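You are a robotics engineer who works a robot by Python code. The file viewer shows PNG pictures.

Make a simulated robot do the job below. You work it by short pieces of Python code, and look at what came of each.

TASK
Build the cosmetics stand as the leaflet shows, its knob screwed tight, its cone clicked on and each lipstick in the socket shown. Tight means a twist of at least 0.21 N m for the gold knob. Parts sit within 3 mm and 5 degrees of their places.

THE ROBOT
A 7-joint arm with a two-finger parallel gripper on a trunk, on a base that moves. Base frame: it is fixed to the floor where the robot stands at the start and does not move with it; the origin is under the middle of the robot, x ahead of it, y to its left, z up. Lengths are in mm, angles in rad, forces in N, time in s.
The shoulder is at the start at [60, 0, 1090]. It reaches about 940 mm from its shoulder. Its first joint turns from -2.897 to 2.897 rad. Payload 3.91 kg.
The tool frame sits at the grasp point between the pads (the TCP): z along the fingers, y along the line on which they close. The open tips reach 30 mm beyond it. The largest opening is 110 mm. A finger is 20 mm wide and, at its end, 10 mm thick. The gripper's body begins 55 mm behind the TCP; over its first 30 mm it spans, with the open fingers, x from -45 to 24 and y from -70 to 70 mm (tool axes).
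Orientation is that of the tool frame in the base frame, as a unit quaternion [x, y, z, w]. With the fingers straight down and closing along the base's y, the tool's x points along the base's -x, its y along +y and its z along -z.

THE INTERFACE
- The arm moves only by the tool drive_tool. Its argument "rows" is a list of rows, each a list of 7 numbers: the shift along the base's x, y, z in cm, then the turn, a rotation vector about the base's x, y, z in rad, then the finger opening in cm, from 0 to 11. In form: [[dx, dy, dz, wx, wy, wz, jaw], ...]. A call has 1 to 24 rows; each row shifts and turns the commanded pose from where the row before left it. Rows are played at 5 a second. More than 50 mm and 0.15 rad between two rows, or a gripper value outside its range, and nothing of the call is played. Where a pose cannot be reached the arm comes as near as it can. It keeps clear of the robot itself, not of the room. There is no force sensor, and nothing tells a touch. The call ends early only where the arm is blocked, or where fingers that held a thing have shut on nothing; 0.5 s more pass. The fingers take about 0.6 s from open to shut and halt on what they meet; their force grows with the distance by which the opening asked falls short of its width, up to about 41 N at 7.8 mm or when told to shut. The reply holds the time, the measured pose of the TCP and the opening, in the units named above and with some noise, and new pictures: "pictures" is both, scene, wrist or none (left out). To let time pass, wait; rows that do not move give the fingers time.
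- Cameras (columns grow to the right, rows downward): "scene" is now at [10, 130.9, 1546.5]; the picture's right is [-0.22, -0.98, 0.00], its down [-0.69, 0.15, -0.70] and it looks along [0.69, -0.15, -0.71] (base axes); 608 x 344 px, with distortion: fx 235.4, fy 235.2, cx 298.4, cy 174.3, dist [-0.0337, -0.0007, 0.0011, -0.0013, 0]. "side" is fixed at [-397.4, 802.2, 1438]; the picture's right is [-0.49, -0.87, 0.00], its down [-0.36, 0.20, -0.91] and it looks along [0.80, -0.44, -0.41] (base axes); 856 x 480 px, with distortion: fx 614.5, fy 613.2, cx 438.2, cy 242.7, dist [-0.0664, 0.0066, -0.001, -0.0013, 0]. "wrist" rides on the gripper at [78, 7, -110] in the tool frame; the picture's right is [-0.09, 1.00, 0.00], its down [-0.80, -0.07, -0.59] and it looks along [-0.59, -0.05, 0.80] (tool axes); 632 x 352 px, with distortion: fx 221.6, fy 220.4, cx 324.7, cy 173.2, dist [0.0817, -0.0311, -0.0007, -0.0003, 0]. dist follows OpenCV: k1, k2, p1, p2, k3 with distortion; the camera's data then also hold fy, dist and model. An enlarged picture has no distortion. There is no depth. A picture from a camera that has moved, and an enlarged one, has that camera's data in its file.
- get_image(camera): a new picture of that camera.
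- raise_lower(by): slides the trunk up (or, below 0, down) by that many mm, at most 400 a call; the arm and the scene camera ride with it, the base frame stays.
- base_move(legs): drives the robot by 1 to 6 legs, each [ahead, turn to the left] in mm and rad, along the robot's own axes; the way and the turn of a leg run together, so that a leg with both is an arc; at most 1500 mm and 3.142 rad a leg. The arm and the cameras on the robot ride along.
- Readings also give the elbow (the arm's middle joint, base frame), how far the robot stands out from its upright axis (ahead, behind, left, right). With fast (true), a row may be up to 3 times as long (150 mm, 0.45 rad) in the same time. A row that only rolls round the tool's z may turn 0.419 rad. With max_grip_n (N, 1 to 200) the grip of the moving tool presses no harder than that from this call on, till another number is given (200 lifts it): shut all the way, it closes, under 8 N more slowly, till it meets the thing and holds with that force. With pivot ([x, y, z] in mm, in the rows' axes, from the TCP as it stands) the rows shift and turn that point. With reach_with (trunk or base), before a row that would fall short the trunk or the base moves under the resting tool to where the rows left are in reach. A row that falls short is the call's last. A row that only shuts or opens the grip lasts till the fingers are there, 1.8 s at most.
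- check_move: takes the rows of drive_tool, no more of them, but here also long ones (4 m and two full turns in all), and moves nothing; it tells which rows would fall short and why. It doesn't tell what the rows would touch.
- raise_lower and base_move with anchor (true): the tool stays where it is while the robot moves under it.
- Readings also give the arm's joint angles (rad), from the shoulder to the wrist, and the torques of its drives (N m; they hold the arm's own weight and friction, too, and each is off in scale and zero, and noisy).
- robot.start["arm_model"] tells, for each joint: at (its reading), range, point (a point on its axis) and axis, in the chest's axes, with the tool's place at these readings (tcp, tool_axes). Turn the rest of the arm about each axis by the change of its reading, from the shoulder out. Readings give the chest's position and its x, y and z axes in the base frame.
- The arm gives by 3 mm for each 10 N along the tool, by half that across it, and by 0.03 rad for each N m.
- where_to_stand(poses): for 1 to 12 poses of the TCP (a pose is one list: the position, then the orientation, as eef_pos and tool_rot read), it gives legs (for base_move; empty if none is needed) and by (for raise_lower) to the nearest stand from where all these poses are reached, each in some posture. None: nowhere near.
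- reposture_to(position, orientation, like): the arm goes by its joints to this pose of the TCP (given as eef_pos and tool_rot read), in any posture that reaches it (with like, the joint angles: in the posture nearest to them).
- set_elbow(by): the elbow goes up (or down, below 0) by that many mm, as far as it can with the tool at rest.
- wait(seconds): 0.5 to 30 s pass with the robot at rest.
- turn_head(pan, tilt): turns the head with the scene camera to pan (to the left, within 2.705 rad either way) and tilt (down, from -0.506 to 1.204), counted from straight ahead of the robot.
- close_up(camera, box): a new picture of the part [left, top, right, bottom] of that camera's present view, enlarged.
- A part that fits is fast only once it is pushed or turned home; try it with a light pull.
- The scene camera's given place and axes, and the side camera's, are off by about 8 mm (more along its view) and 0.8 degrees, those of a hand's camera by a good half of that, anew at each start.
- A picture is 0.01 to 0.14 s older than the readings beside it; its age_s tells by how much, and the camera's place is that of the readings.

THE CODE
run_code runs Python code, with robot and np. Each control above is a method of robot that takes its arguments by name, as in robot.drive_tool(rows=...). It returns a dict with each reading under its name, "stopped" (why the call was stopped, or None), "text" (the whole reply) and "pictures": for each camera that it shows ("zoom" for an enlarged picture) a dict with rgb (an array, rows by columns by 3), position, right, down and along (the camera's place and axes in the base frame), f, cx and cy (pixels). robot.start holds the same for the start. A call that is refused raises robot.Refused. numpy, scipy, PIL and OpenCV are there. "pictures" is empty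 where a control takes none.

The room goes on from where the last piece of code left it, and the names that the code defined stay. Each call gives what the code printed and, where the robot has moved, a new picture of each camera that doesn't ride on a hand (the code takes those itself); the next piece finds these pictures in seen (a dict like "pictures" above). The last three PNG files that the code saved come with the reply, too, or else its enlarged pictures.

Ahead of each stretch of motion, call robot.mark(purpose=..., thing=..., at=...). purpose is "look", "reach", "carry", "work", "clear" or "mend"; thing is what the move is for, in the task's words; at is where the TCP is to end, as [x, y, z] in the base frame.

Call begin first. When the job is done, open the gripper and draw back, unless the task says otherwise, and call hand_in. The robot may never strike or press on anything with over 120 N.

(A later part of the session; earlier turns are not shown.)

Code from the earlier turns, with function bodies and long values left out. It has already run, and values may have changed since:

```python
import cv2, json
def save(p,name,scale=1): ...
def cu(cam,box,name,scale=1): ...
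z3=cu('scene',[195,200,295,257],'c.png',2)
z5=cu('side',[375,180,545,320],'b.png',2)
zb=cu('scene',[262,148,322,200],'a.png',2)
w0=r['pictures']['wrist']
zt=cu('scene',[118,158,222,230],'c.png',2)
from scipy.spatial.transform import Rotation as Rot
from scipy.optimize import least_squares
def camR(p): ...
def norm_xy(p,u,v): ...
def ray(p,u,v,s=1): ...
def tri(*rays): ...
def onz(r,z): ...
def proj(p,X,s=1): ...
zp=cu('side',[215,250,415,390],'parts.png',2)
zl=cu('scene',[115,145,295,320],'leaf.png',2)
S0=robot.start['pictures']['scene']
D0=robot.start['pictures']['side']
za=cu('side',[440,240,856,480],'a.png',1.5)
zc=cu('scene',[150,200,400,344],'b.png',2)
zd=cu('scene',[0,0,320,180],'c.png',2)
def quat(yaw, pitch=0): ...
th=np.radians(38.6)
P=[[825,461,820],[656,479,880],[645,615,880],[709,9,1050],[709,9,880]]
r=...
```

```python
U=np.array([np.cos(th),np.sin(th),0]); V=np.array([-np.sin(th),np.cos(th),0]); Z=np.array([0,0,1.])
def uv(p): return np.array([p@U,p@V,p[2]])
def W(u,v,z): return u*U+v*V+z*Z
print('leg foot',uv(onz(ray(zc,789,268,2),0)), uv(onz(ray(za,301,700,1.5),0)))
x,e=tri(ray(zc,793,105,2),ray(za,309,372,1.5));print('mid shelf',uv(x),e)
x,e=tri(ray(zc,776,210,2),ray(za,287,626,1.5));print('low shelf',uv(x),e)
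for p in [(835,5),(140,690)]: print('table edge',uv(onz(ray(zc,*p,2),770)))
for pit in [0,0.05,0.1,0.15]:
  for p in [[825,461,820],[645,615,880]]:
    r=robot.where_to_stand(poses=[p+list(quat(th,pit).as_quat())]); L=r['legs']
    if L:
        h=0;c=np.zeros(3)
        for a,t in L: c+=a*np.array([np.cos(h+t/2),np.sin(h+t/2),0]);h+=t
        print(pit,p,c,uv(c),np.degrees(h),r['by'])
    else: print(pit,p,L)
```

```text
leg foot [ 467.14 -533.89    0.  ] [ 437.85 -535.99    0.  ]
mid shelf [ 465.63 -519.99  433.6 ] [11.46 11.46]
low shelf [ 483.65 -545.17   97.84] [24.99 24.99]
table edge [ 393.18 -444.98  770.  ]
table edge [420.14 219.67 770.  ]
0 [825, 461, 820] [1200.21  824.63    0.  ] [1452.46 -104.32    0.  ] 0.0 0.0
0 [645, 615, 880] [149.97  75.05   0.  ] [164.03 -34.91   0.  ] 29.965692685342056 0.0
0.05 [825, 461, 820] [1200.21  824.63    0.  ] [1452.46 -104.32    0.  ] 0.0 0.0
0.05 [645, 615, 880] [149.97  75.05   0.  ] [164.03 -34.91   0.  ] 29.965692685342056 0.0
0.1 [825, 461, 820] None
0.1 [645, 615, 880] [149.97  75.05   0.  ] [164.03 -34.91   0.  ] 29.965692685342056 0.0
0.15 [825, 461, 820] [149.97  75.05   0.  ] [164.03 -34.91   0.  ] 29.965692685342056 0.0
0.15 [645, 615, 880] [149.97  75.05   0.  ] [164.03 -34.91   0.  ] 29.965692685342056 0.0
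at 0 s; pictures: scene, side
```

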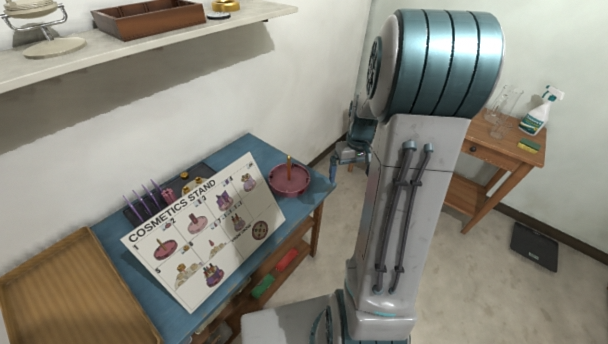

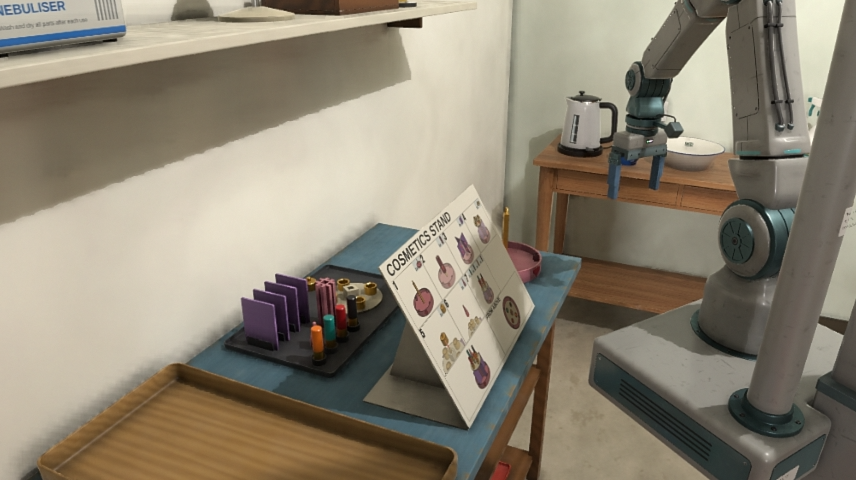

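```python
AM=robot.start['arm_model']; q0=np.array(AM['at']); APT=np.array(AM['point']); AAX=np.array(AM['axis']); AAX/=np.linalg.norm(AAX,axis=1)[:,None]
QR=np.array(AM['range']); T0=np.array(AM['tool_axes']).T; u_,s_,v_=np.linalg.svd(T0); T0=u_@v_
def fk(q,cp,cR):
    R=cR.copy();t=np.array(cp,float);pts=[]
    for i in range(7):
        pts.append(R@APT[i]+t)
        Ri=Rot.from_rotvec(AAX[i]*(q[i]-q0[i])).as_matrix()
        t=R@(APT[i]-Ri@APT[i])+t; R=R@Ri
    return R@np.array(AM['tcp'])+t,R@T0,np.array(pts)
def ik(p,Rm,cp,cR,qi=q0):
    def f(q):
        x,R,_=fk(q,cp,cR)
        return np.r_[x-p,300*Rot.from_matrix(R@Rm.T).as_rotvec(),2*q[2]]
    s=least_squares(f,np.clip(qi,QR[:,0]+1e-3,QR[:,1]-1e-3),bounds=(QR[:,0],QR[:,1])); return s.x,np.linalg.norm(s.fun[:6])
found={}
for ang in [-10,0,10,20,30,40]:
  for d in [860,900,940,980]:
    a=np.radians(ang);p=[d*np.cos(a),d*np.sin(a),900]
    r=robot.where_to_stand(poses=[p+list(quat(a,0).as_quat())]); L=r['legs']
    if L:
        h=0;c=np.zeros(3)
        for a_,t in L: c+=a_*np.array([np.cos(h+t/2),np.sin(h+t/2),0]);h+=t
        found.setdefault((round(c[0]),round(c[1]),round(np.degrees(h))),[]).append((ang,d))
for k,v in found.items(): print(k,uv(np.array([k[0],k[1],0.])),v)
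```

```text
(225, -150, 0) [  82.26 -257.6     0.  ] [(-10, 860), (0, 860)]
(300, -225, 0) [  94.08 -363.01    0.  ] [(-10, 900), (-10, 940), (0, 900)]
(375, -375, 0) [  59.12 -527.03    0.  ] [(-10, 980)]
(375, -300, 15) [ 105.91 -468.41    0.  ] [(0, 940)]
(375, -225, 30) [ 152.7 -409.8    0. ] [(0, 980), (10, 900), (10, 940)]
(300, -150, 30) [ 140.87 -304.39    0.  ] [(10, 860), (20, 900), (20, 940)]
(900, -374, 15) [ 470.04 -853.78    0.  ] [(10, 980)]
(150, 75, 30) [164.02 -34.97   0.  ] [(20, 860), (30, 860), (30, 900), (40, 860), (40, 900)]
(975, -300, 30) [ 574.82 -842.74    0.  ] [(20, 980)]
(1125, 900, -15) [1440.7    1.5    0. ] [(30, 940)]
(1200, 901, 0) [1499.94  -44.51    0.  ] [(30, 980)]
(1200, 825, 0) [1452.53 -103.9     0.  ] [(40, 940), (40, 980)]
at 0 s; pictures: scene, side
```

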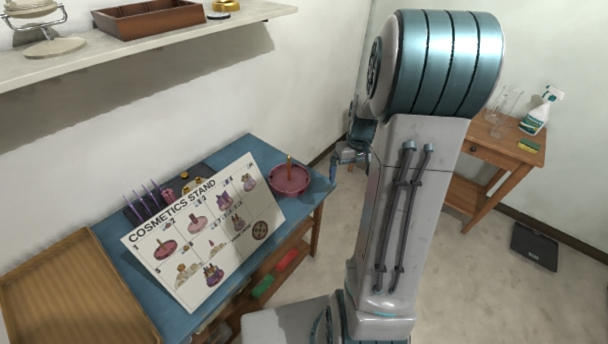

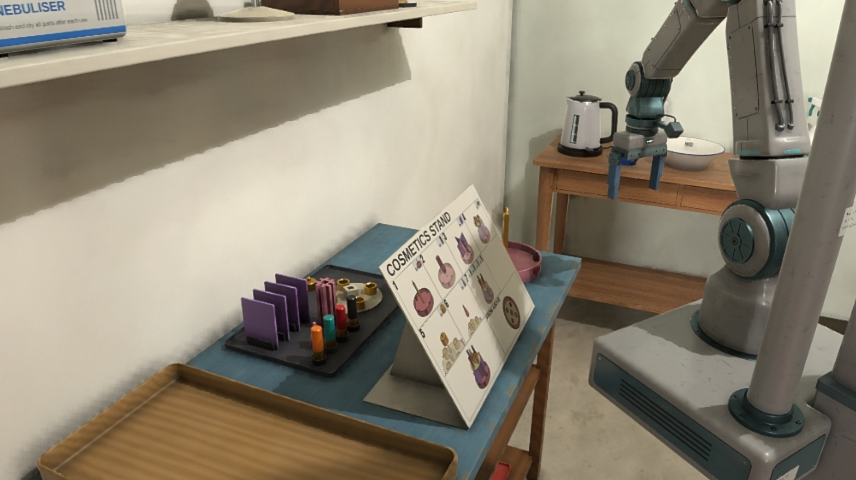

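```python
robot.mark(purpose='reach',thing='pink column',at=[656,479,885])
r=robot.base_move(legs=[[190,0.628]],anchor=True)
print(r['text'])
```

```text
time: 5.8
eef_pos: [455.6, -146.7, 1035.8]
tool_rot: [0.003, 1.0, -0.001, 0.0]
gripper_width: 109.9
joint angles: [0.84, 0.073, -0.616, 2.316, 0.059, 0.766, -0.866]
joint torques: [0.32, -7.72, 0.1, -5.79, -0.01, -0.11, -0.06]
elbow: [280.3, 56.6, 1461.8]
trunk travel left (down, up): [-535.0, 75.0]
robot x, y, heading: [180.3, 54.5, 0.629]
stands out: [251.0, 255.0, 258.0, 391.0]
chest position: [180.3, 57.8, 1090.4]
chest axes: [[0.8115, 0.5843, 0.0001], [-0.5843, 0.8115, -0.0001], [-0.0001, 0.0, 1.0]]
head pan, tilt: [-0.218, 0.791]
at 6 s; pictures: scene, side
```

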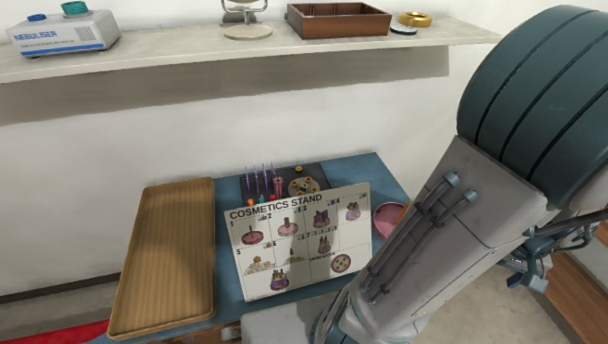

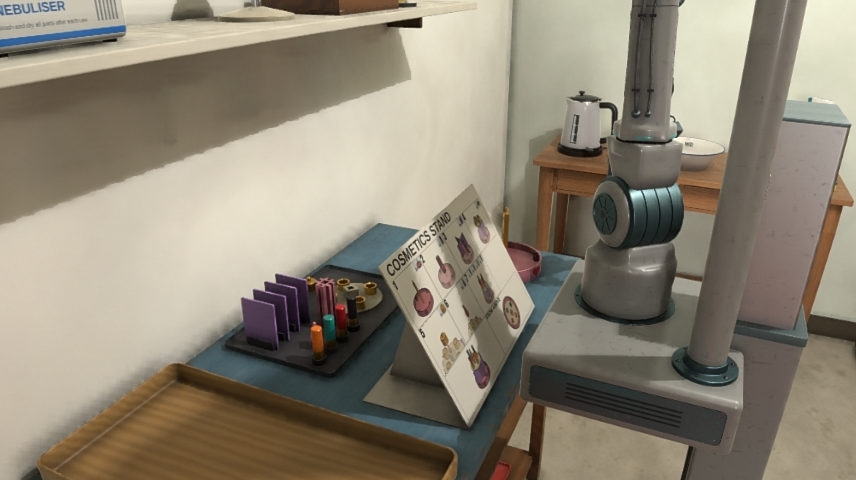

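```python
S1=seen['scene']; print({k:v for k,v in S1.items() if k!='rgb'})
for i in range(4):
    r=robot.get_image(camera='wrist'); p=r['pictures']['wrist']; print(p['position'],p['along']*100,p['right']*100,r.get('eef_pos'),r.get('tool_rot'))
print(r.keys(), r['text'])
zt1=cu('scene',[232,155,332,212],'a.png',2)
zs=cu('side',[470,195,560,290],'b.png',1.5)
```

```text
{'position': array([ 111.9,  170. , 1546.5]), 'right': array([ 0.39, -0.92,  0.  ]), 'down': array([-0.65, -0.28, -0.7 ]), 'along': array([ 0.65,  0.28, -0.71]), 'f': 235.4, 'cx': 298.4, 'cy': 174.3, 'fy': 235.2, 'dist': array([-0.03, -0.  ,  0.  , -0.  ,  0.  ]), 'model': 'radial', 'age_s': 0.045}
[ 378.1 -138.3 1146.5] [ 59.34  -5.83 -80.27] [ 9.46 99.55 -0.23] None None
[ 378.1 -138.3 1146.5] [ 59.34  -5.83 -80.27] [ 9.46 99.55 -0.23] None None
[ 378.1 -138.3 1146.5] [ 59.34  -5.83 -80.27] [ 9.46 99.55 -0.23] None None
[ 378.1 -138.3 1146.5] [ 59.34  -5.83 -80.27] [ 9.46 99.55 -0.23] None None
dict_keys(['stopped', 'text', 'taken', 'pictures']) taken
at 6 s; pictures: a.png, b.png
```

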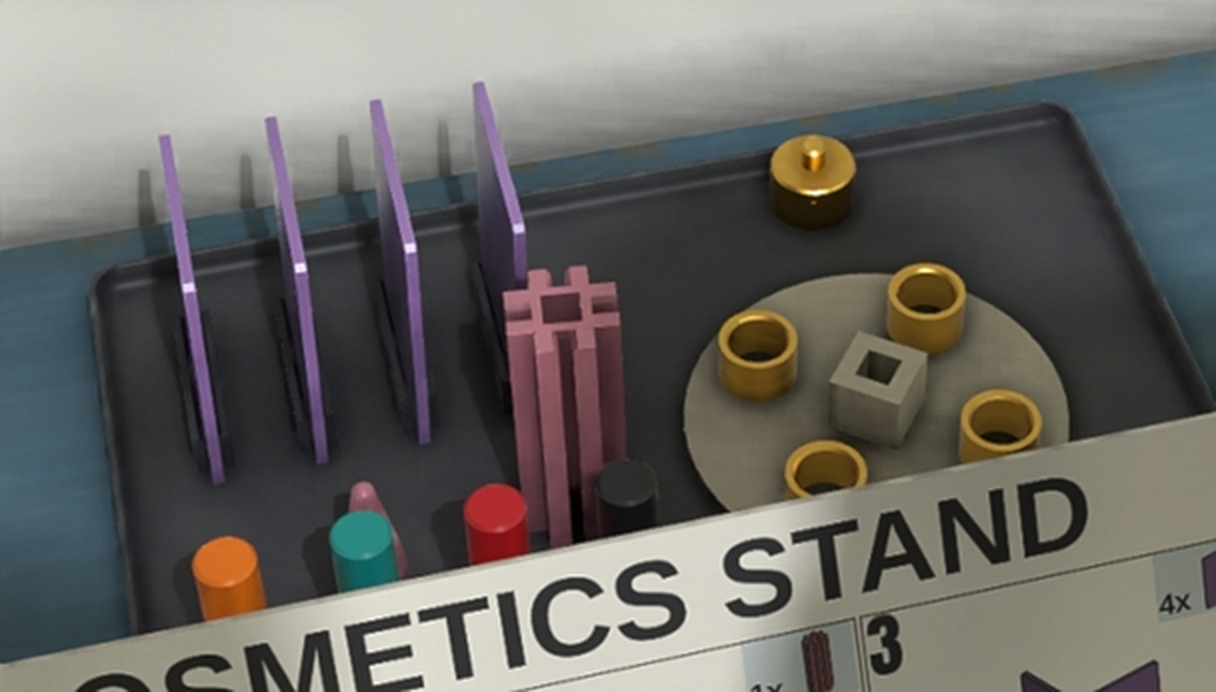

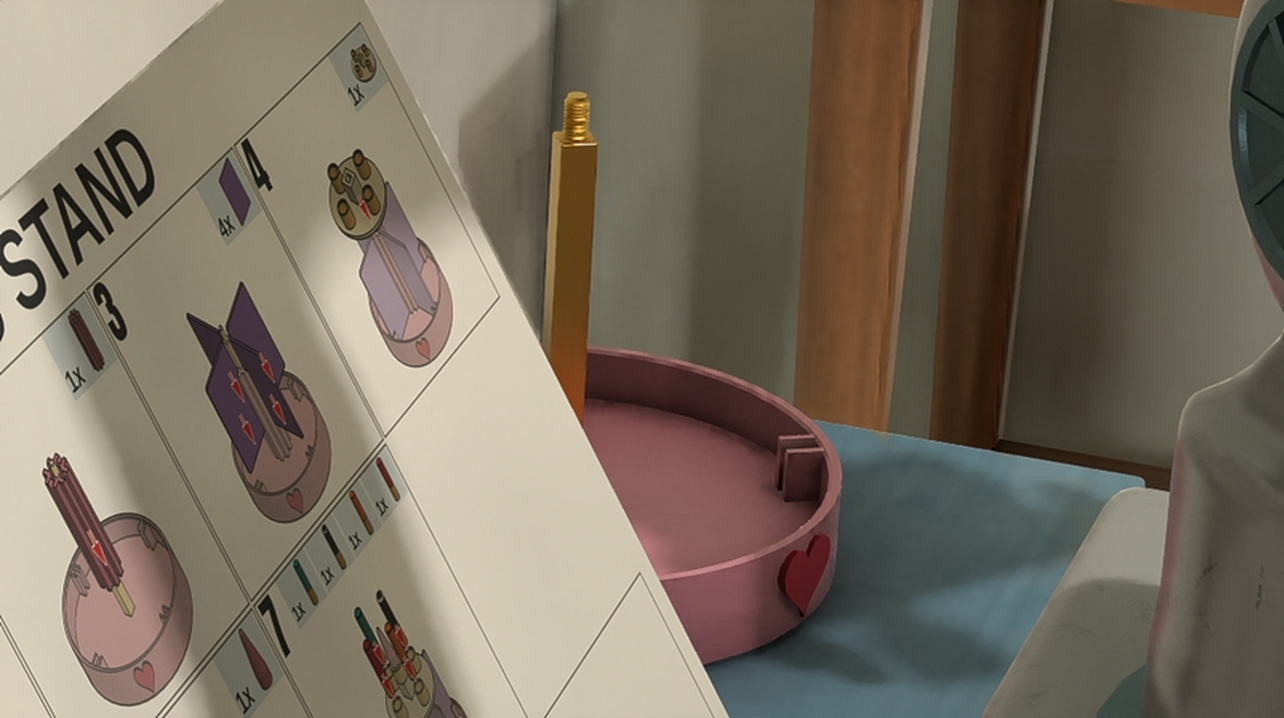

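```python
OBS=[]
def ob(name,cam,p,u,v,s=1,sig=1.0):
    q=norm_xy(p,(u+.5)/s-.5,(v+.5)/s-.5); OBS.append((name,cam,np.array(p['position'],float),camR(p),q,sig/p['f']))
CAL={c:np.zeros(6) for c in ['scene','side','wrist']}
def fix(p,cam):
    R=camR(p);c=CAL[cam];R2=R@Rot.from_rotvec(c[3:]).as_matrix();q=dict(p)
    q['position']=np.array(p['position'])+R@c[:3];q['right'],q['down'],q['along']=R2.T;return q
PRI={'scene':[6,6,10,.012,.012,.012],'side':[6,6,10,.012,.012,.012],'wrist':[3,3,5,.007,.007,.007]}
def bundle(extra=None,show=True):
    names=[n for n in dict.fromkeys(o[0] for o in OBS) if sum(o[0]==n for o in OBS)>1]
    X0=[]
    for n in names:
        rs=[]
        for o in OBS:
            if o[0]==n: d=o[3]@np.r_[o[4],1];rs.append((o[2],d/np.linalg.norm(d)))
        X0.append(tri(*rs)[0])
    cams=list(CAL);O=[o for o in OBS if o[0] in names]
    def f(x):
        C={c:x[6*i:6*i+6] for i,c in enumerate(cams)};Rc={c:Rot.from_rotvec(C[c][3:]).as_matrix() for c in cams}
        X=dict(zip(names,x[18:].reshape(-1,3)));res=[]
        for n,c,pos,R,q,sg in O:
            y=Rc[c].T@(R.T@(X[n]-pos)-C[c][:3]);res+=list((y[:2]/y[2]-q)/sg)
        for c in cams: res+=list(C[c]/PRI[c])
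        if extra: res+=list(extra(X,C))
        return np.array(res)
    s=least_squares(f,np.r_[np.concatenate([CAL[c] for c in cams]),np.ravel(X0)],x_scale='jac')
    for i,c in enumerate(cams): CAL[c]=s.x[6*i:6*i+6]
    X=dict(zip(names,s.x[18:].reshape(-1,3)));sd=np.sqrt(np.diag(np.linalg.pinv(s.jac.T@s.jac)))
    if show:
        for i,c in enumerate(cams): print(c,CAL[c][:3],np.degrees(CAL[c][3:]),'sd',sd[6*i:6*i+3],np.degrees(sd[6*i+3:6*i+6]))
        for k,n in enumerate(names): print(n,X[n],uv(X[n]),'sd',sd[18+3*k:21+3*k],[round(float(np.hypot(*s.fun[2*i:2*i+2])),1) for i,o in enumerate(O) if o[0]==n])
    return X
for n,a,b,c in [('knob',(748,147),(820,186),(813,146)),('col',(587,326),(930,214),(560,304)),('p1n',(241,460),(582,373),(189,288)),('p2n',(338,400),(659,315),(301,268)),('p3n',(432,344),(733,258),(410,248)),('p4n',(521,289),(804,204),(519,229)),
  ('p1f',(155,361),(366,322),(165,137)),('p2f',(250,306),(448,265),(271,119)),('p3f',(342,253),(526,211),(376,101)),('p4f',(430,203),(601,160),(478,84)),('sockA',(886,205),(1054,210),(927,290)),('hub',None,(1104,255),(878,368)),('sockC',None,(1237,237),(1001,419)),('sockB',(769,296),None,(758,339)),
  ('orange',None,(870,531),(224,560)),('teal',None,(955,455),(360,535)),('red',None,(1034,385),(494,508)),('black',None,(1108,319),(626,483)),('cone',None,(856,491),(361,488))]:
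    if a: ob(n,'scene',zt,*a,2)
    if b: ob(n,'side',zp,*b,2)
    if c: ob(n,'scene',zt1,*c,2)
ob('post','scene',zb,566,92,2);ob('post','side',zs,577,95,1.5)
ob('lTR','scene',zb,42,47,2);ob('lTR','side',z5,940,26,2);ob('lTR','scene',S1,369,182)
ob('tc','scene',zb,1204,468,2,2);ob('tc','side',z5,1685,535,2,2);ob('tc','wrist',w0,609,337,2)
ob('lBR','scene',z3,1100,236,2);ob('lBR','side',z5,1365,862,2);ob('lBR','wrist',w0,900,182,2,.7)
ob('lTL','scene',zl,281,370,2);ob('lTL','side',z5,305,595,2);ob('lTL','scene',S1,223.5,210)
ob('tb','scene',zd,966,526,2);ob('tb','side',z5,299,293,2);ob('tb','scene',S1,376,152)
ob('shelf','scene',zd,1137,75,2);ob('shelf','side',D0,476,2);ob('shelf','scene',S1,503,36)
X=bundle()
```

```text
scene [-0.48 12.24 -0.57] [-0.24  0.96 -0.32] sd [2.81 3.77 3.53] [0.2  0.23 0.21]
side [-4.   -3.39 -7.14] [-0.17  0.2  -0.29] sd [4.37 4.67 5.88] [0.22 0.27 0.19]
wrist [ 0.13  1.22 -1.24] [-0.27  0.1  -0.36] sd [2.81 2.64 4.4 ] [0.35 0.38 0.32]
knob [828.47 455.91 791.21] [ 931.9  -160.56  791.21] sd [6.5  4.52 7.2 ] [0.8, 0.3, 1.1]
col [655.03 473.49 866.05] [807.32 -38.62 866.05] sd [4.72 3.87 6.1 ] [0.3, 0.5, 0.7]
p1n [615.22 588.28 864.  ] [847.82  75.93 864.  ] sd [4.44 4.23 6.09] [0.4, 0.0, 0.4]
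p2n [638.08 560.07 863.5 ] [848.09  39.62 863.5 ] sd [4.61 4.18 6.13] [0.6, 0.2, 0.5]
p3n [660.35 531.53 863.6 ] [847.69   3.42 863.6 ] sd [4.78 4.14 6.17] [0.1, 0.1, 0.1]
p4n [682.83 502.82 863.65] [847.34 -33.04 863.65] sd [4.97 4.11 6.21] [0.3, 0.1, 0.4]
p1f [674.   633.54 863.15] [922.    74.63 863.15] sd [4.99 4.71 6.3 ] [0.1, 0.1, 0.1]
p2f [696.19 605.04 863.37] [921.56  38.52 863.37] sd [5.15 4.65 6.33] [0.1, 0.0, 0.2]
p3f [718.8  576.46 863.3 ] [921.4    2.07 863.3 ] sd [5.33 4.6  6.37] [0.2, 0.1, 0.1]
p4f [740.69 547.83 863.46] [920.64 -33.96 863.46] sd [5.52 4.56 6.41] [0.4, 0.2, 0.3]
sockA [778.97 390.87 788.27] [ 852.64 -180.51  788.27] sd [6.01 4.08 7.03] [0.2, 0.2, 0.1]
hub [731.98 391.47 793.8 ] [ 816.29 -150.72  793.8 ] sd [5.58 3.87 6.87] [0.1, 0.1]
sockC [731.17 344.93 788.87] [ 786.62 -186.59  788.87] sd [5.62 3.74 6.91] [0.0, 0.0]
sockB [733.95 438.12 786.29] [ 846.93 -115.5   786.29] sd [11.62  6.   13.54] [0.0, 0.0]
orange [539.77 533.54 838.16] [754.71  80.22 838.16] sd [3.82 3.65 6.05] [0.0, 0.0]
teal [565.1  500.02 838.54] [753.59  38.22 838.54] sd [4.01 3.59 6.08] [0.4, 0.4]
red [591.31 466.77 838.3 ] [753.33  -4.12 838.3 ] sd [4.23 3.56 6.13] [0.1, 0.2]
black [617.52 433.44 837.86] [753.02 -46.52 837.86] sd [4.46 3.54 6.19] [0.4, 0.4]
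cone [597.12 519.85 815.54] [790.99  33.74 815.54] sd [4.3  3.8  6.34] [0.2, 0.2]
post [704.28   1.26 921.11] [ 551.2  -438.4   921.11] sd [6.09 3.84 6.14] [0.3, 0.2]
lTR [ 625.58  149.68 1028.57] [ 582.28 -273.31 1028.57] sd [5.   3.24 5.26] [0.3, 0.2, 0.6]
tc [ 649.67 -204.52  763.05] [ 380.14 -565.15  763.05] sd [7.01 4.84 8.03] [0.5, 0.4, 1.2]
lBR [507.34  55.05 768.  ] [ 430.84 -273.5   768.  ] sd [4.13 2.83 6.13] [0.1, 0.3, 0.5]
lTL [ 364.    479.64 1028.39] [ 583.71  147.76 1028.39] sd [2.8  2.94 4.7 ] [0.1, 0.2, 1.5]
tb [1127.93  148.39  756.48] [ 974.07 -587.72  756.48] sd [12.21  5.92  9.36] [0.5, 0.1, 0.5]
shelf [1023.11  -99.95 1363.45] [ 737.23 -716.41 1363.45] sd [13.71  6.62  5.64] [1.0, 0.3, 1.4]
at 6 s; pictures: none, as the robot has not moved
```

```python
import time
from scipy.interpolate import PchipInterpolator, CubicSpline
from scipy.spatial.transform import Slerp
for n,a in [('far',(614,205)),('right',(818,410)),('near',(525,560)),('left',(330,352))]:
    p=onz(ray(fix(zb,'scene'),*a,2),792); print(n,p)
# nominal hand camera mount from the start
MR=T0.T@camR(w0); MT=np.array([77.7,7.3,-110.2])
def toolpose(p):
    R=camR(p)@MR.T; return np.array(p['position'])-R@MT,Rot.from_matrix(R)
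def ypr(R):
    return np.degrees((R*Rot.from_quat([0,1,0,0]).inv()).as_euler('ZYX'))*[1,-1,1]
def Q(yaw,pitch=0): return quat(np.radians(yaw),np.radians(pitch))
LOG=[]
def wr(name=None,scale=2):
    p=robot.get_image(camera='wrist')['pictures']['wrist']
    if name: save(p,name,scale)
    return p
p,R=toolpose(wr()); CMD={'p':p,'R':R,'j':110.}
def play(rows,**kw):
    r=robot.drive_tool(rows=[[float(x) for x in a] for a in rows],pictures='none',**kw)
    w=wr();p,R=toolpose(w);LOG.append((r,p,R,dict(CMD)))
    print('t',r['time'],'stop',r['stopped'],'| tcp',p,'ypr',ypr(R),'| err',p-CMD['p'],np.degrees((R*CMD['R'].inv()).as_rotvec()),'| eef-cam',np.array(r['eef_pos'])-p,'w',r['gripper_width'])
    print('   q',np.array(r['joint angles']),'tau',np.array(r['joint torques']),'elbow',uv(np.array(r['elbow'])),'chest z',r['chest position'][2])
    if r['stopped']: print(r['text'])
    return r
def plan(wps,step=40,rstep=0.12,ease=True):
    P=[CMD['p']];Rs=[CMD['R']];J=[CMD['j']]
    for w in wps:
        P.append(np.array(w[0],float));Rs.append(w[1] if len(w)>1 and w[1] is not None else Rs[-1]);J.append(w[2] if len(w)>2 and w[2] is not None else J[-1])
    P=np.array(P);d=[max(np.linalg.norm(P[i+1]-P[i])/step,(Rs[i+1]*Rs[i].inv()).magnitude()/rstep,1e-3) for i in range(len(wps))]
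    s=np.r_[0,np.cumsum(d)];cs=PchipInterpolator(s,P);sl=Slerp(s,Rot.concatenate(Rs))
    ss=np.linspace(0,s[-1],600);pp=cs(ss);rr=sl(np.clip(ss,0,s[-1]))
    c=np.r_[0,np.cumsum(np.maximum(np.linalg.norm(np.diff(pp,axis=0),axis=1)/step,(rr[1:]*rr[:-1].inv()).magnitude()/rstep)+1e-9)]
    n=max(1,int(np.ceil(c[-1]-1e-4)))
    while True:
        wt=np.ones(n)
        if ease and n>2:
            for i,f in enumerate([.4,.8]):
                if n>2*i+2: wt[i]=wt[-1-i]=f
        if wt.sum()>=c[-1]-1e-4: break
        n+=1
    t=np.clip(np.interp(np.r_[0,np.cumsum(wt)]/wt.sum()*c[-1],c,ss),0,s[-1]);pp=cs(t);rr=sl(t);jj=np.interp(t,s,J)
    rows=[list((pp[i+1]-pp[i])/10)+list((rr[i+1]*rr[i].inv()).as_rotvec())+[jj[i+1]/10] for i in range(n)]
    return rows,pp,rr,jj
def go(*wps,step=40,rstep=0.12,ease=True,**kw):
    rows,pp,rr,jj=plan(wps,step,rstep,ease)
    for k in range(0,len(rows),24):
        e=min(k+24,len(rows));CMD.update(p=pp[e],R=rr[e],j=jj[e]);r=play(rows[k:e],**kw)
        if r['stopped']: raise RuntimeError('stopped: '+str(r['stopped']))
    return r
def grip(j,**kw):
    CMD['j']=j; return play([[0,0,0,0,0,0,j/10]],**kw)
def zoomat(cam,Xw,half,name=None,scale=2):
    p=fix(robot.get_image(camera=cam)['pictures'][cam],cam);c=proj(p,Xw)[0];H,Wd=p['rgb'].shape[:2];hv=half*H/Wd
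    c=[np.clip(c[0],half,Wd-half),np.clip(c[1],hv,H-hv)]
    z=robot.close_up(camera=cam,box=[int(round(v)) for v in [c[0]-half,c[1]-hv,c[0]+half,c[1]+hv]])['pictures']['zoom']
    if name: save(z,name,scale)
    return z
robot.mark(purpose='reach',thing='pink column',at=[655,473,875])
r=go(([630,-25,1000],Q(0),110))
wa=wr('a.png')
wa1=zoomat('wrist',[704,1,815],120,'b.png')
wa2=zoomat('wrist',[704,1,905],53,'c.png')
```

```text
far [788.35 -31.04 792.  ]
right [677.53 -76.22 792.  ]
near [634.07  30.07 792.  ]
left [737.5   76.57 792.  ]
t 7.8 stop None | tcp [629.62 -23.74 998.23] ypr [ 0.02 -0.3  -0.24] | err [-0.38  1.26 -1.77] [-0.24  0.3   0.02] | eef-cam [ 0.28 -0.96  1.27] w 109.9
   q [ 0.56  0.35 -0.4   2.09  0.19  0.75 -0.46] tau [  0.62 -12.92  -0.13  -5.93   0.01  -0.04  -0.12] elbow [ 364.72 -176.25 1433.6 ] chest z 1090.4
at 8 s; pictures: scene, side, a.png, b.png, c.png
```

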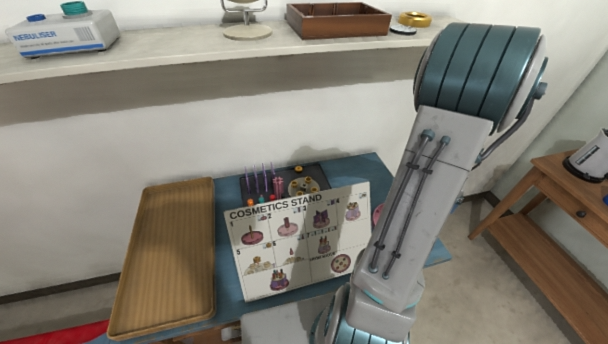

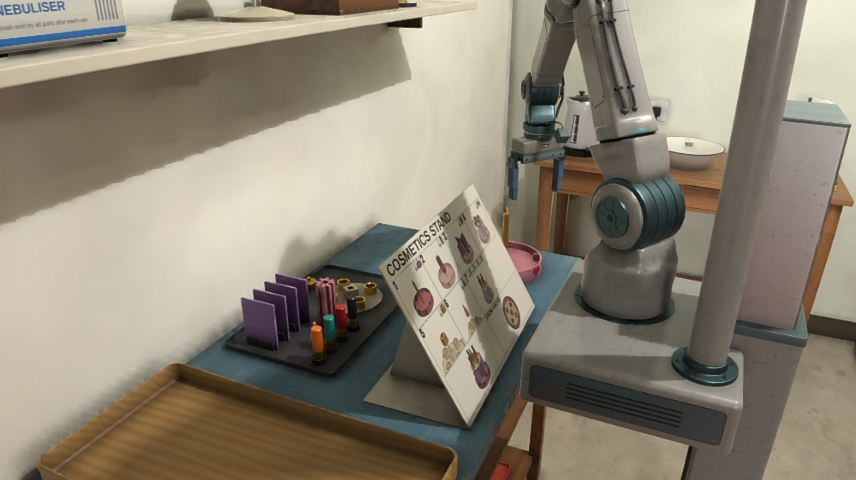

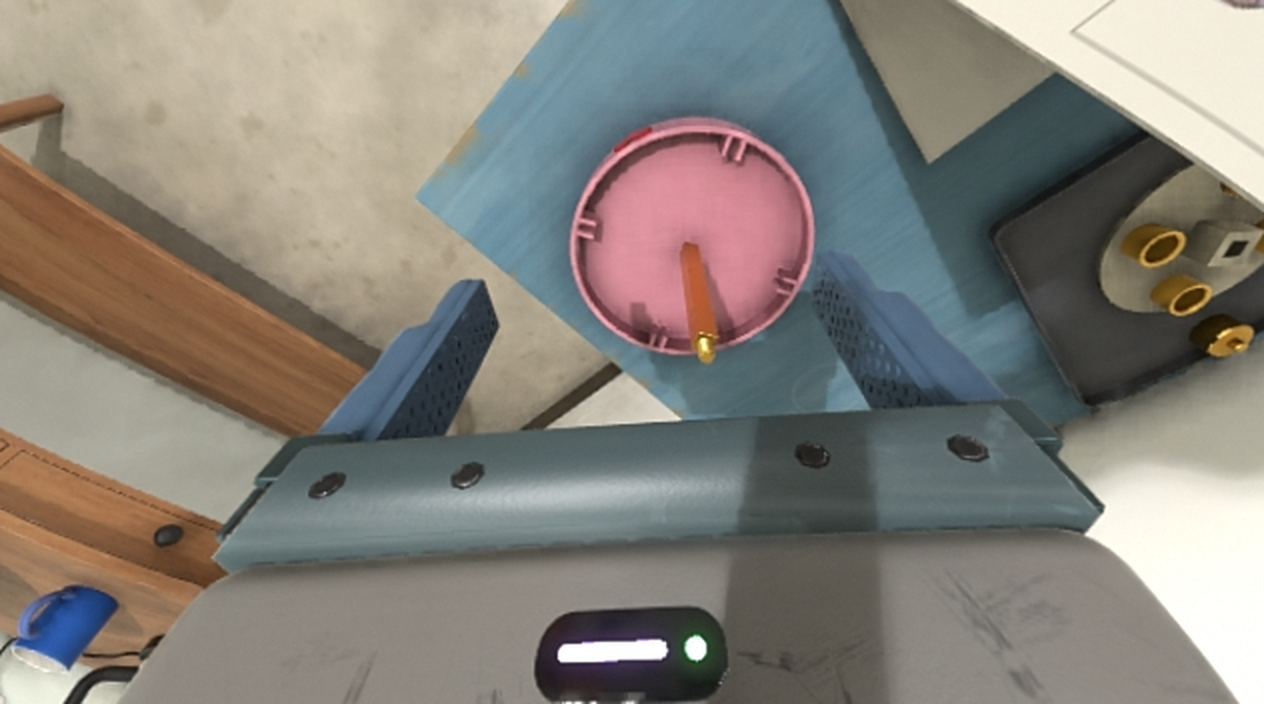

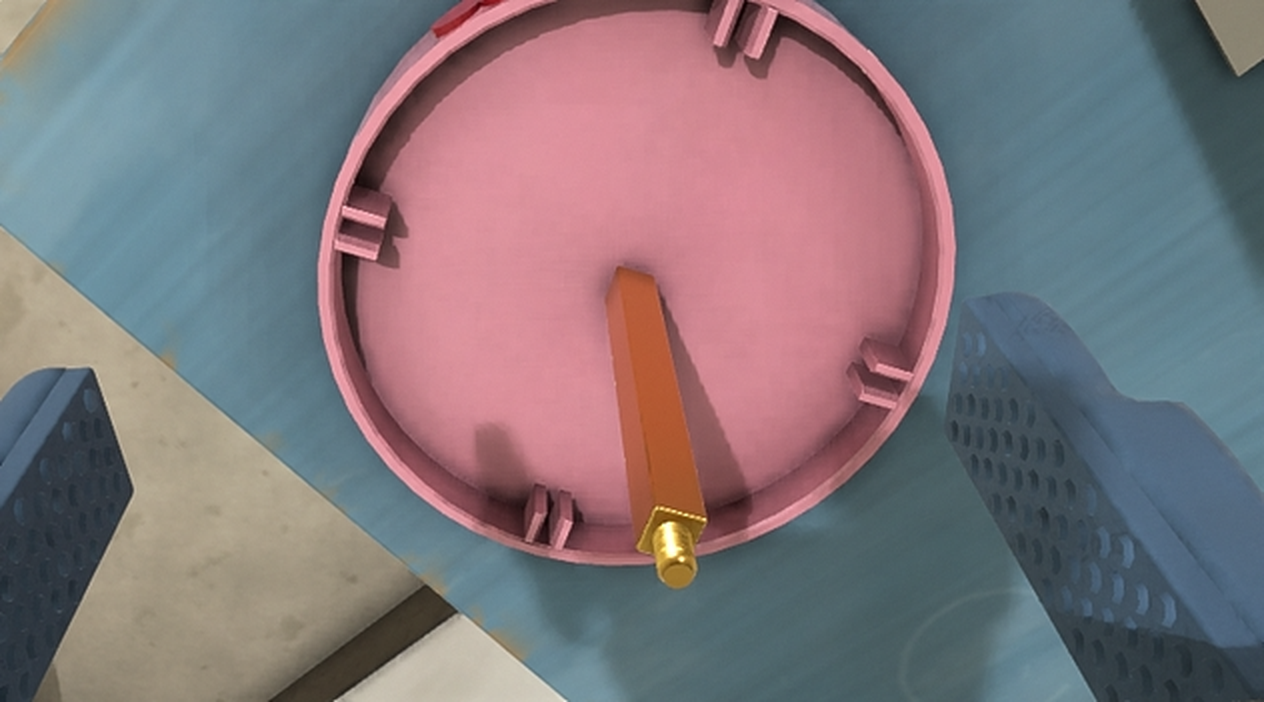

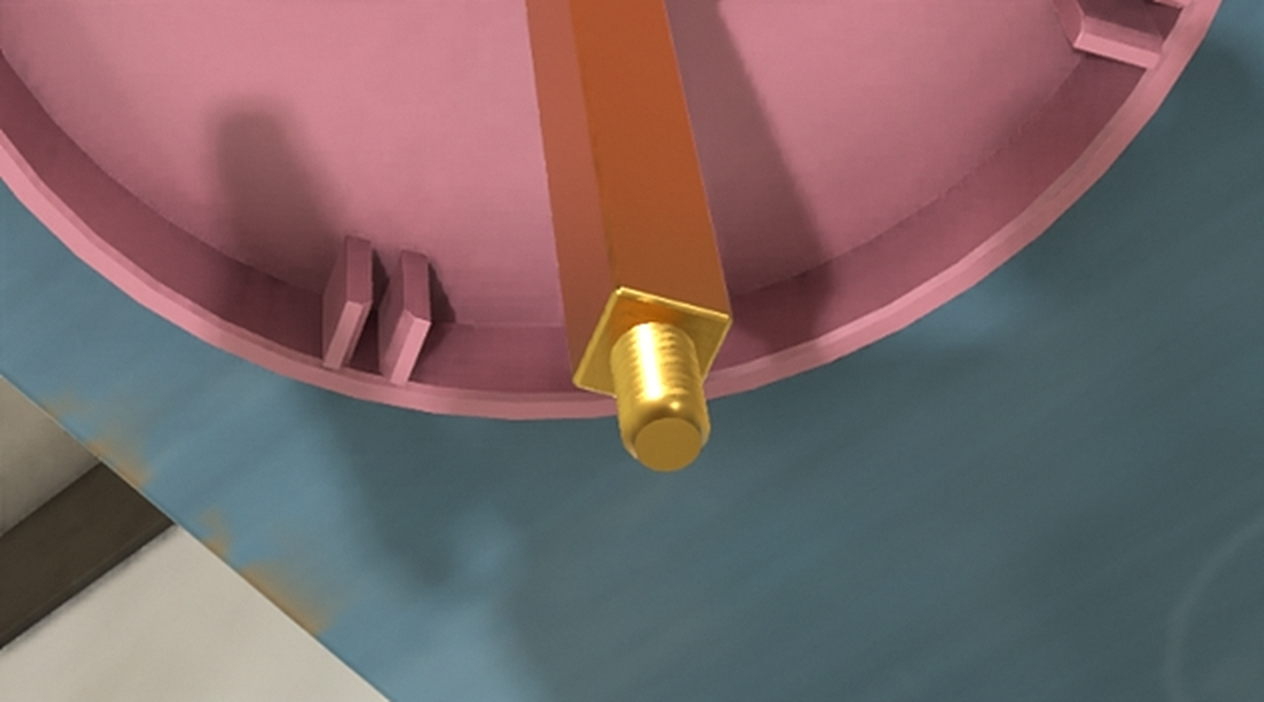

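```python
wa3=robot.close_up(camera='wrist',box=[280,62,386,122])['pictures']['zoom']; save(wa3,'a.png',2)
wfL=robot.close_up(camera='wrist',box=[185,125,291,185])['pictures']['zoom']
wfR=robot.close_up(camera='wrist',box=[360,112,466,172])['pictures']['zoom']
im=np.vstack([wfL['rgb'],wfR['rgb']]); save({'rgb':im},'b.png',2)
sa=cu('side',[470,145,612,225],'c.png',1.5)
wa4=robot.close_up(camera='wrist',box=[540,100,632,185])['pictures']['zoom']
print(LOG[-1][0]['text'])
```

```text
time: 7.8
eef_pos: [629.9, -24.7, 999.5]
tool_rot: [0.001, 1.0, -0.002, -0.003]
gripper_width: 109.9
joint angles: [0.56, 0.347, -0.403, 2.086, 0.188, 0.749, -0.459]
joint torques: [0.62, -12.92, -0.13, -5.93, 0.01, -0.04, -0.12]
elbow: [395.0, 89.8, 1433.6]
joints allow a turn about the tool's z of: [4.363, -3.665]
trunk travel left (down, up): [-535.0, 75.0]
robot x, y, heading: [180.3, 54.5, 0.627]
stands out: [374.0, 255.0, 258.0, 393.0]
chest position: [180.3, 57.7, 1090.4]
chest axes: [[0.8121, 0.5835, 0.0001], [-0.5835, 0.8121, 0.0], [-0.0001, -0.0001, 1.0]]
head pan, tilt: [-0.218, 0.791]
at 8 s; pictures: a.png, b.png, c.png
```

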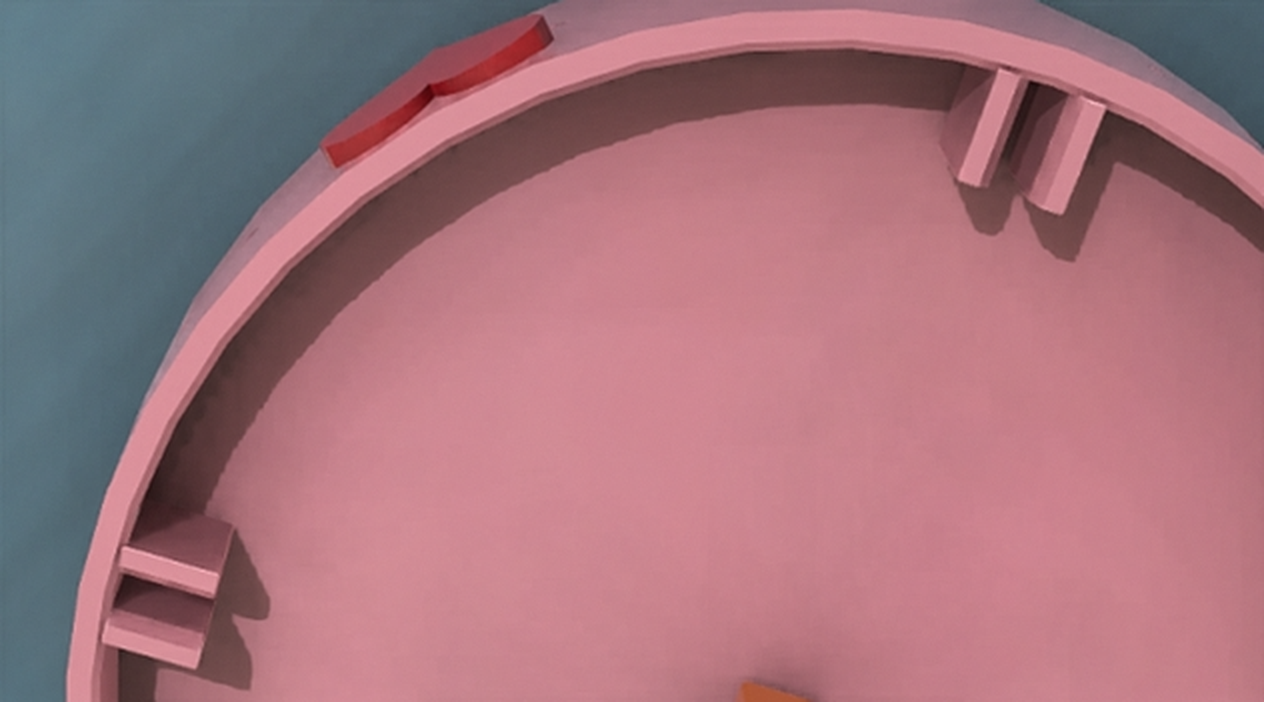

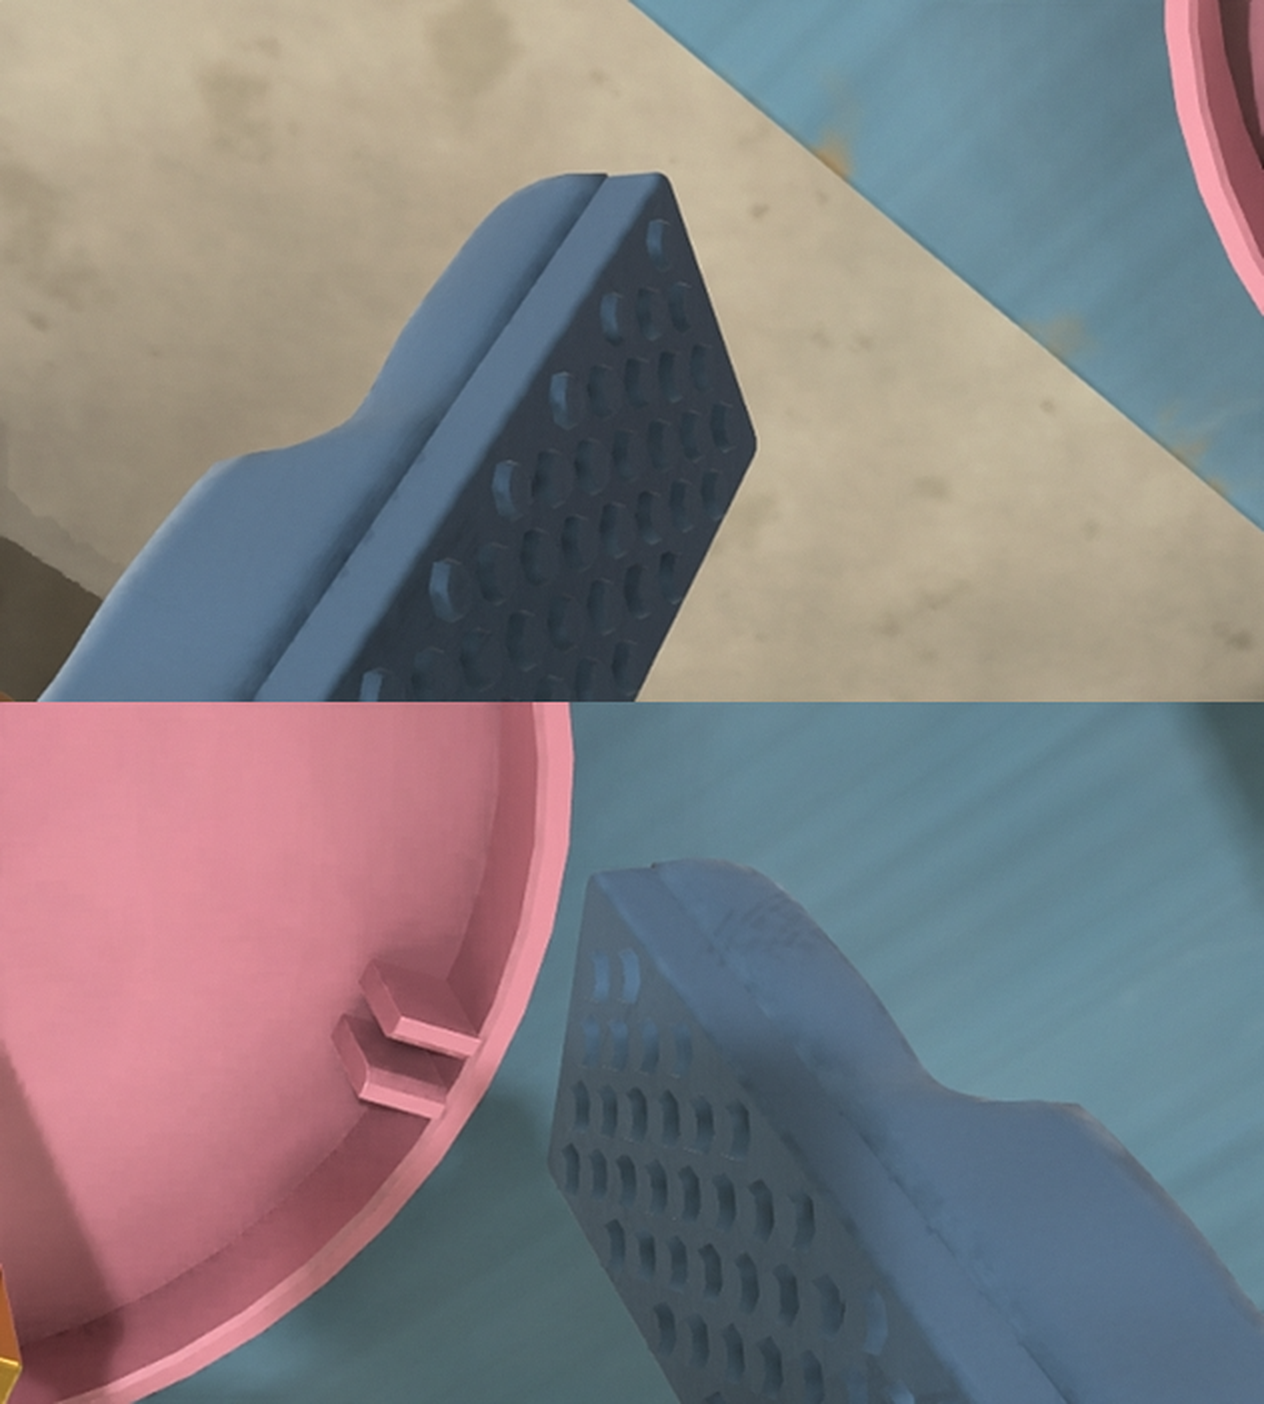

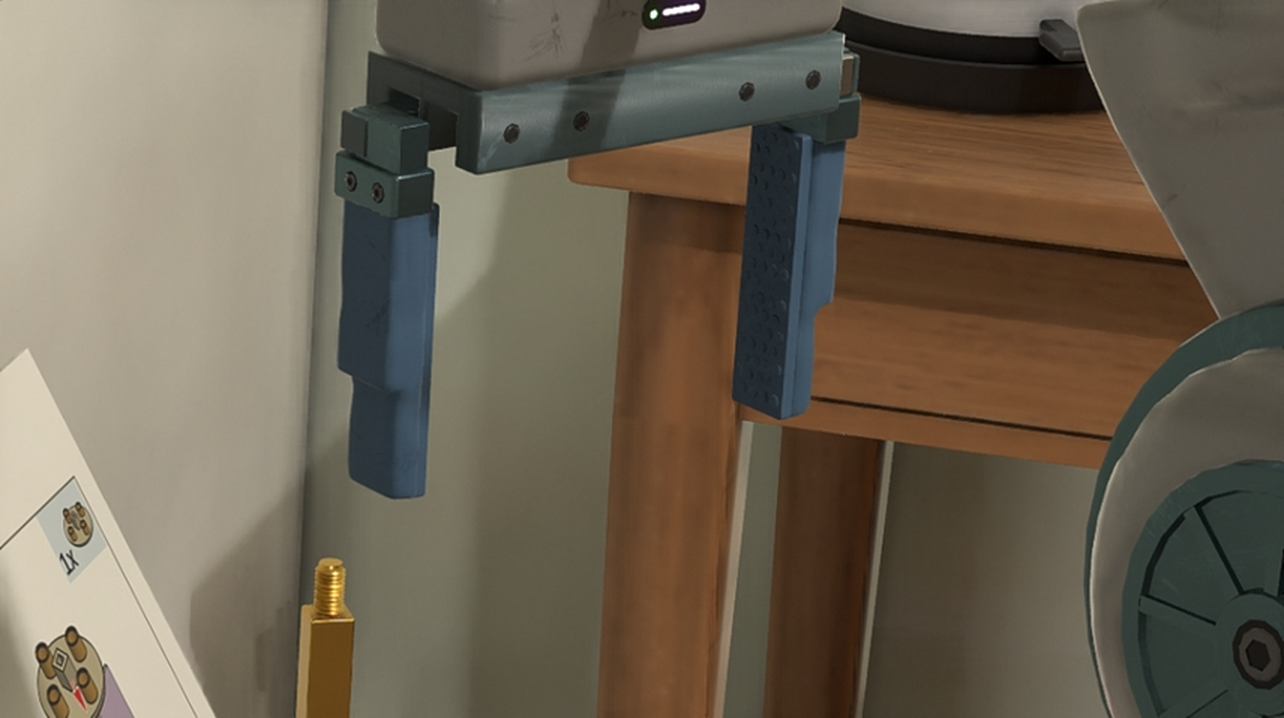

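```python
r=go(([735,22,992],Q(15),100))
wb=wr()
wb1=zoomat('wrist',[730,1,790],110,'a.png')
wb2=zoomat('wrist',[704,1,905],53,'b.png')
wb3=zoomat('wrist',[780,-30,790],53,'c.png')
sb=robot.close_up(camera='side',box=[440,145,582,225])['pictures']['zoom']
```

```text
t 9.1 stop None | tcp [736.7   21.8  992.49] ypr [14.92 -0.3   0.  ] | err [ 1.7  -0.2   0.49] [-0.07  0.29 -0.08] | eef-cam [ 0.2   1.1  -0.39] w 101.0
   q [ 0.54  0.55 -0.29  1.76  0.19  0.87 -0.56] tau [ -0.35 -16.67  -0.39  -6.49   0.05  -0.13  -0.08] elbow [ 420.79 -207.32 1395.3 ] chest z 1090.4
at 9 s; pictures: scene, side, a.png, b.png, c.png
```

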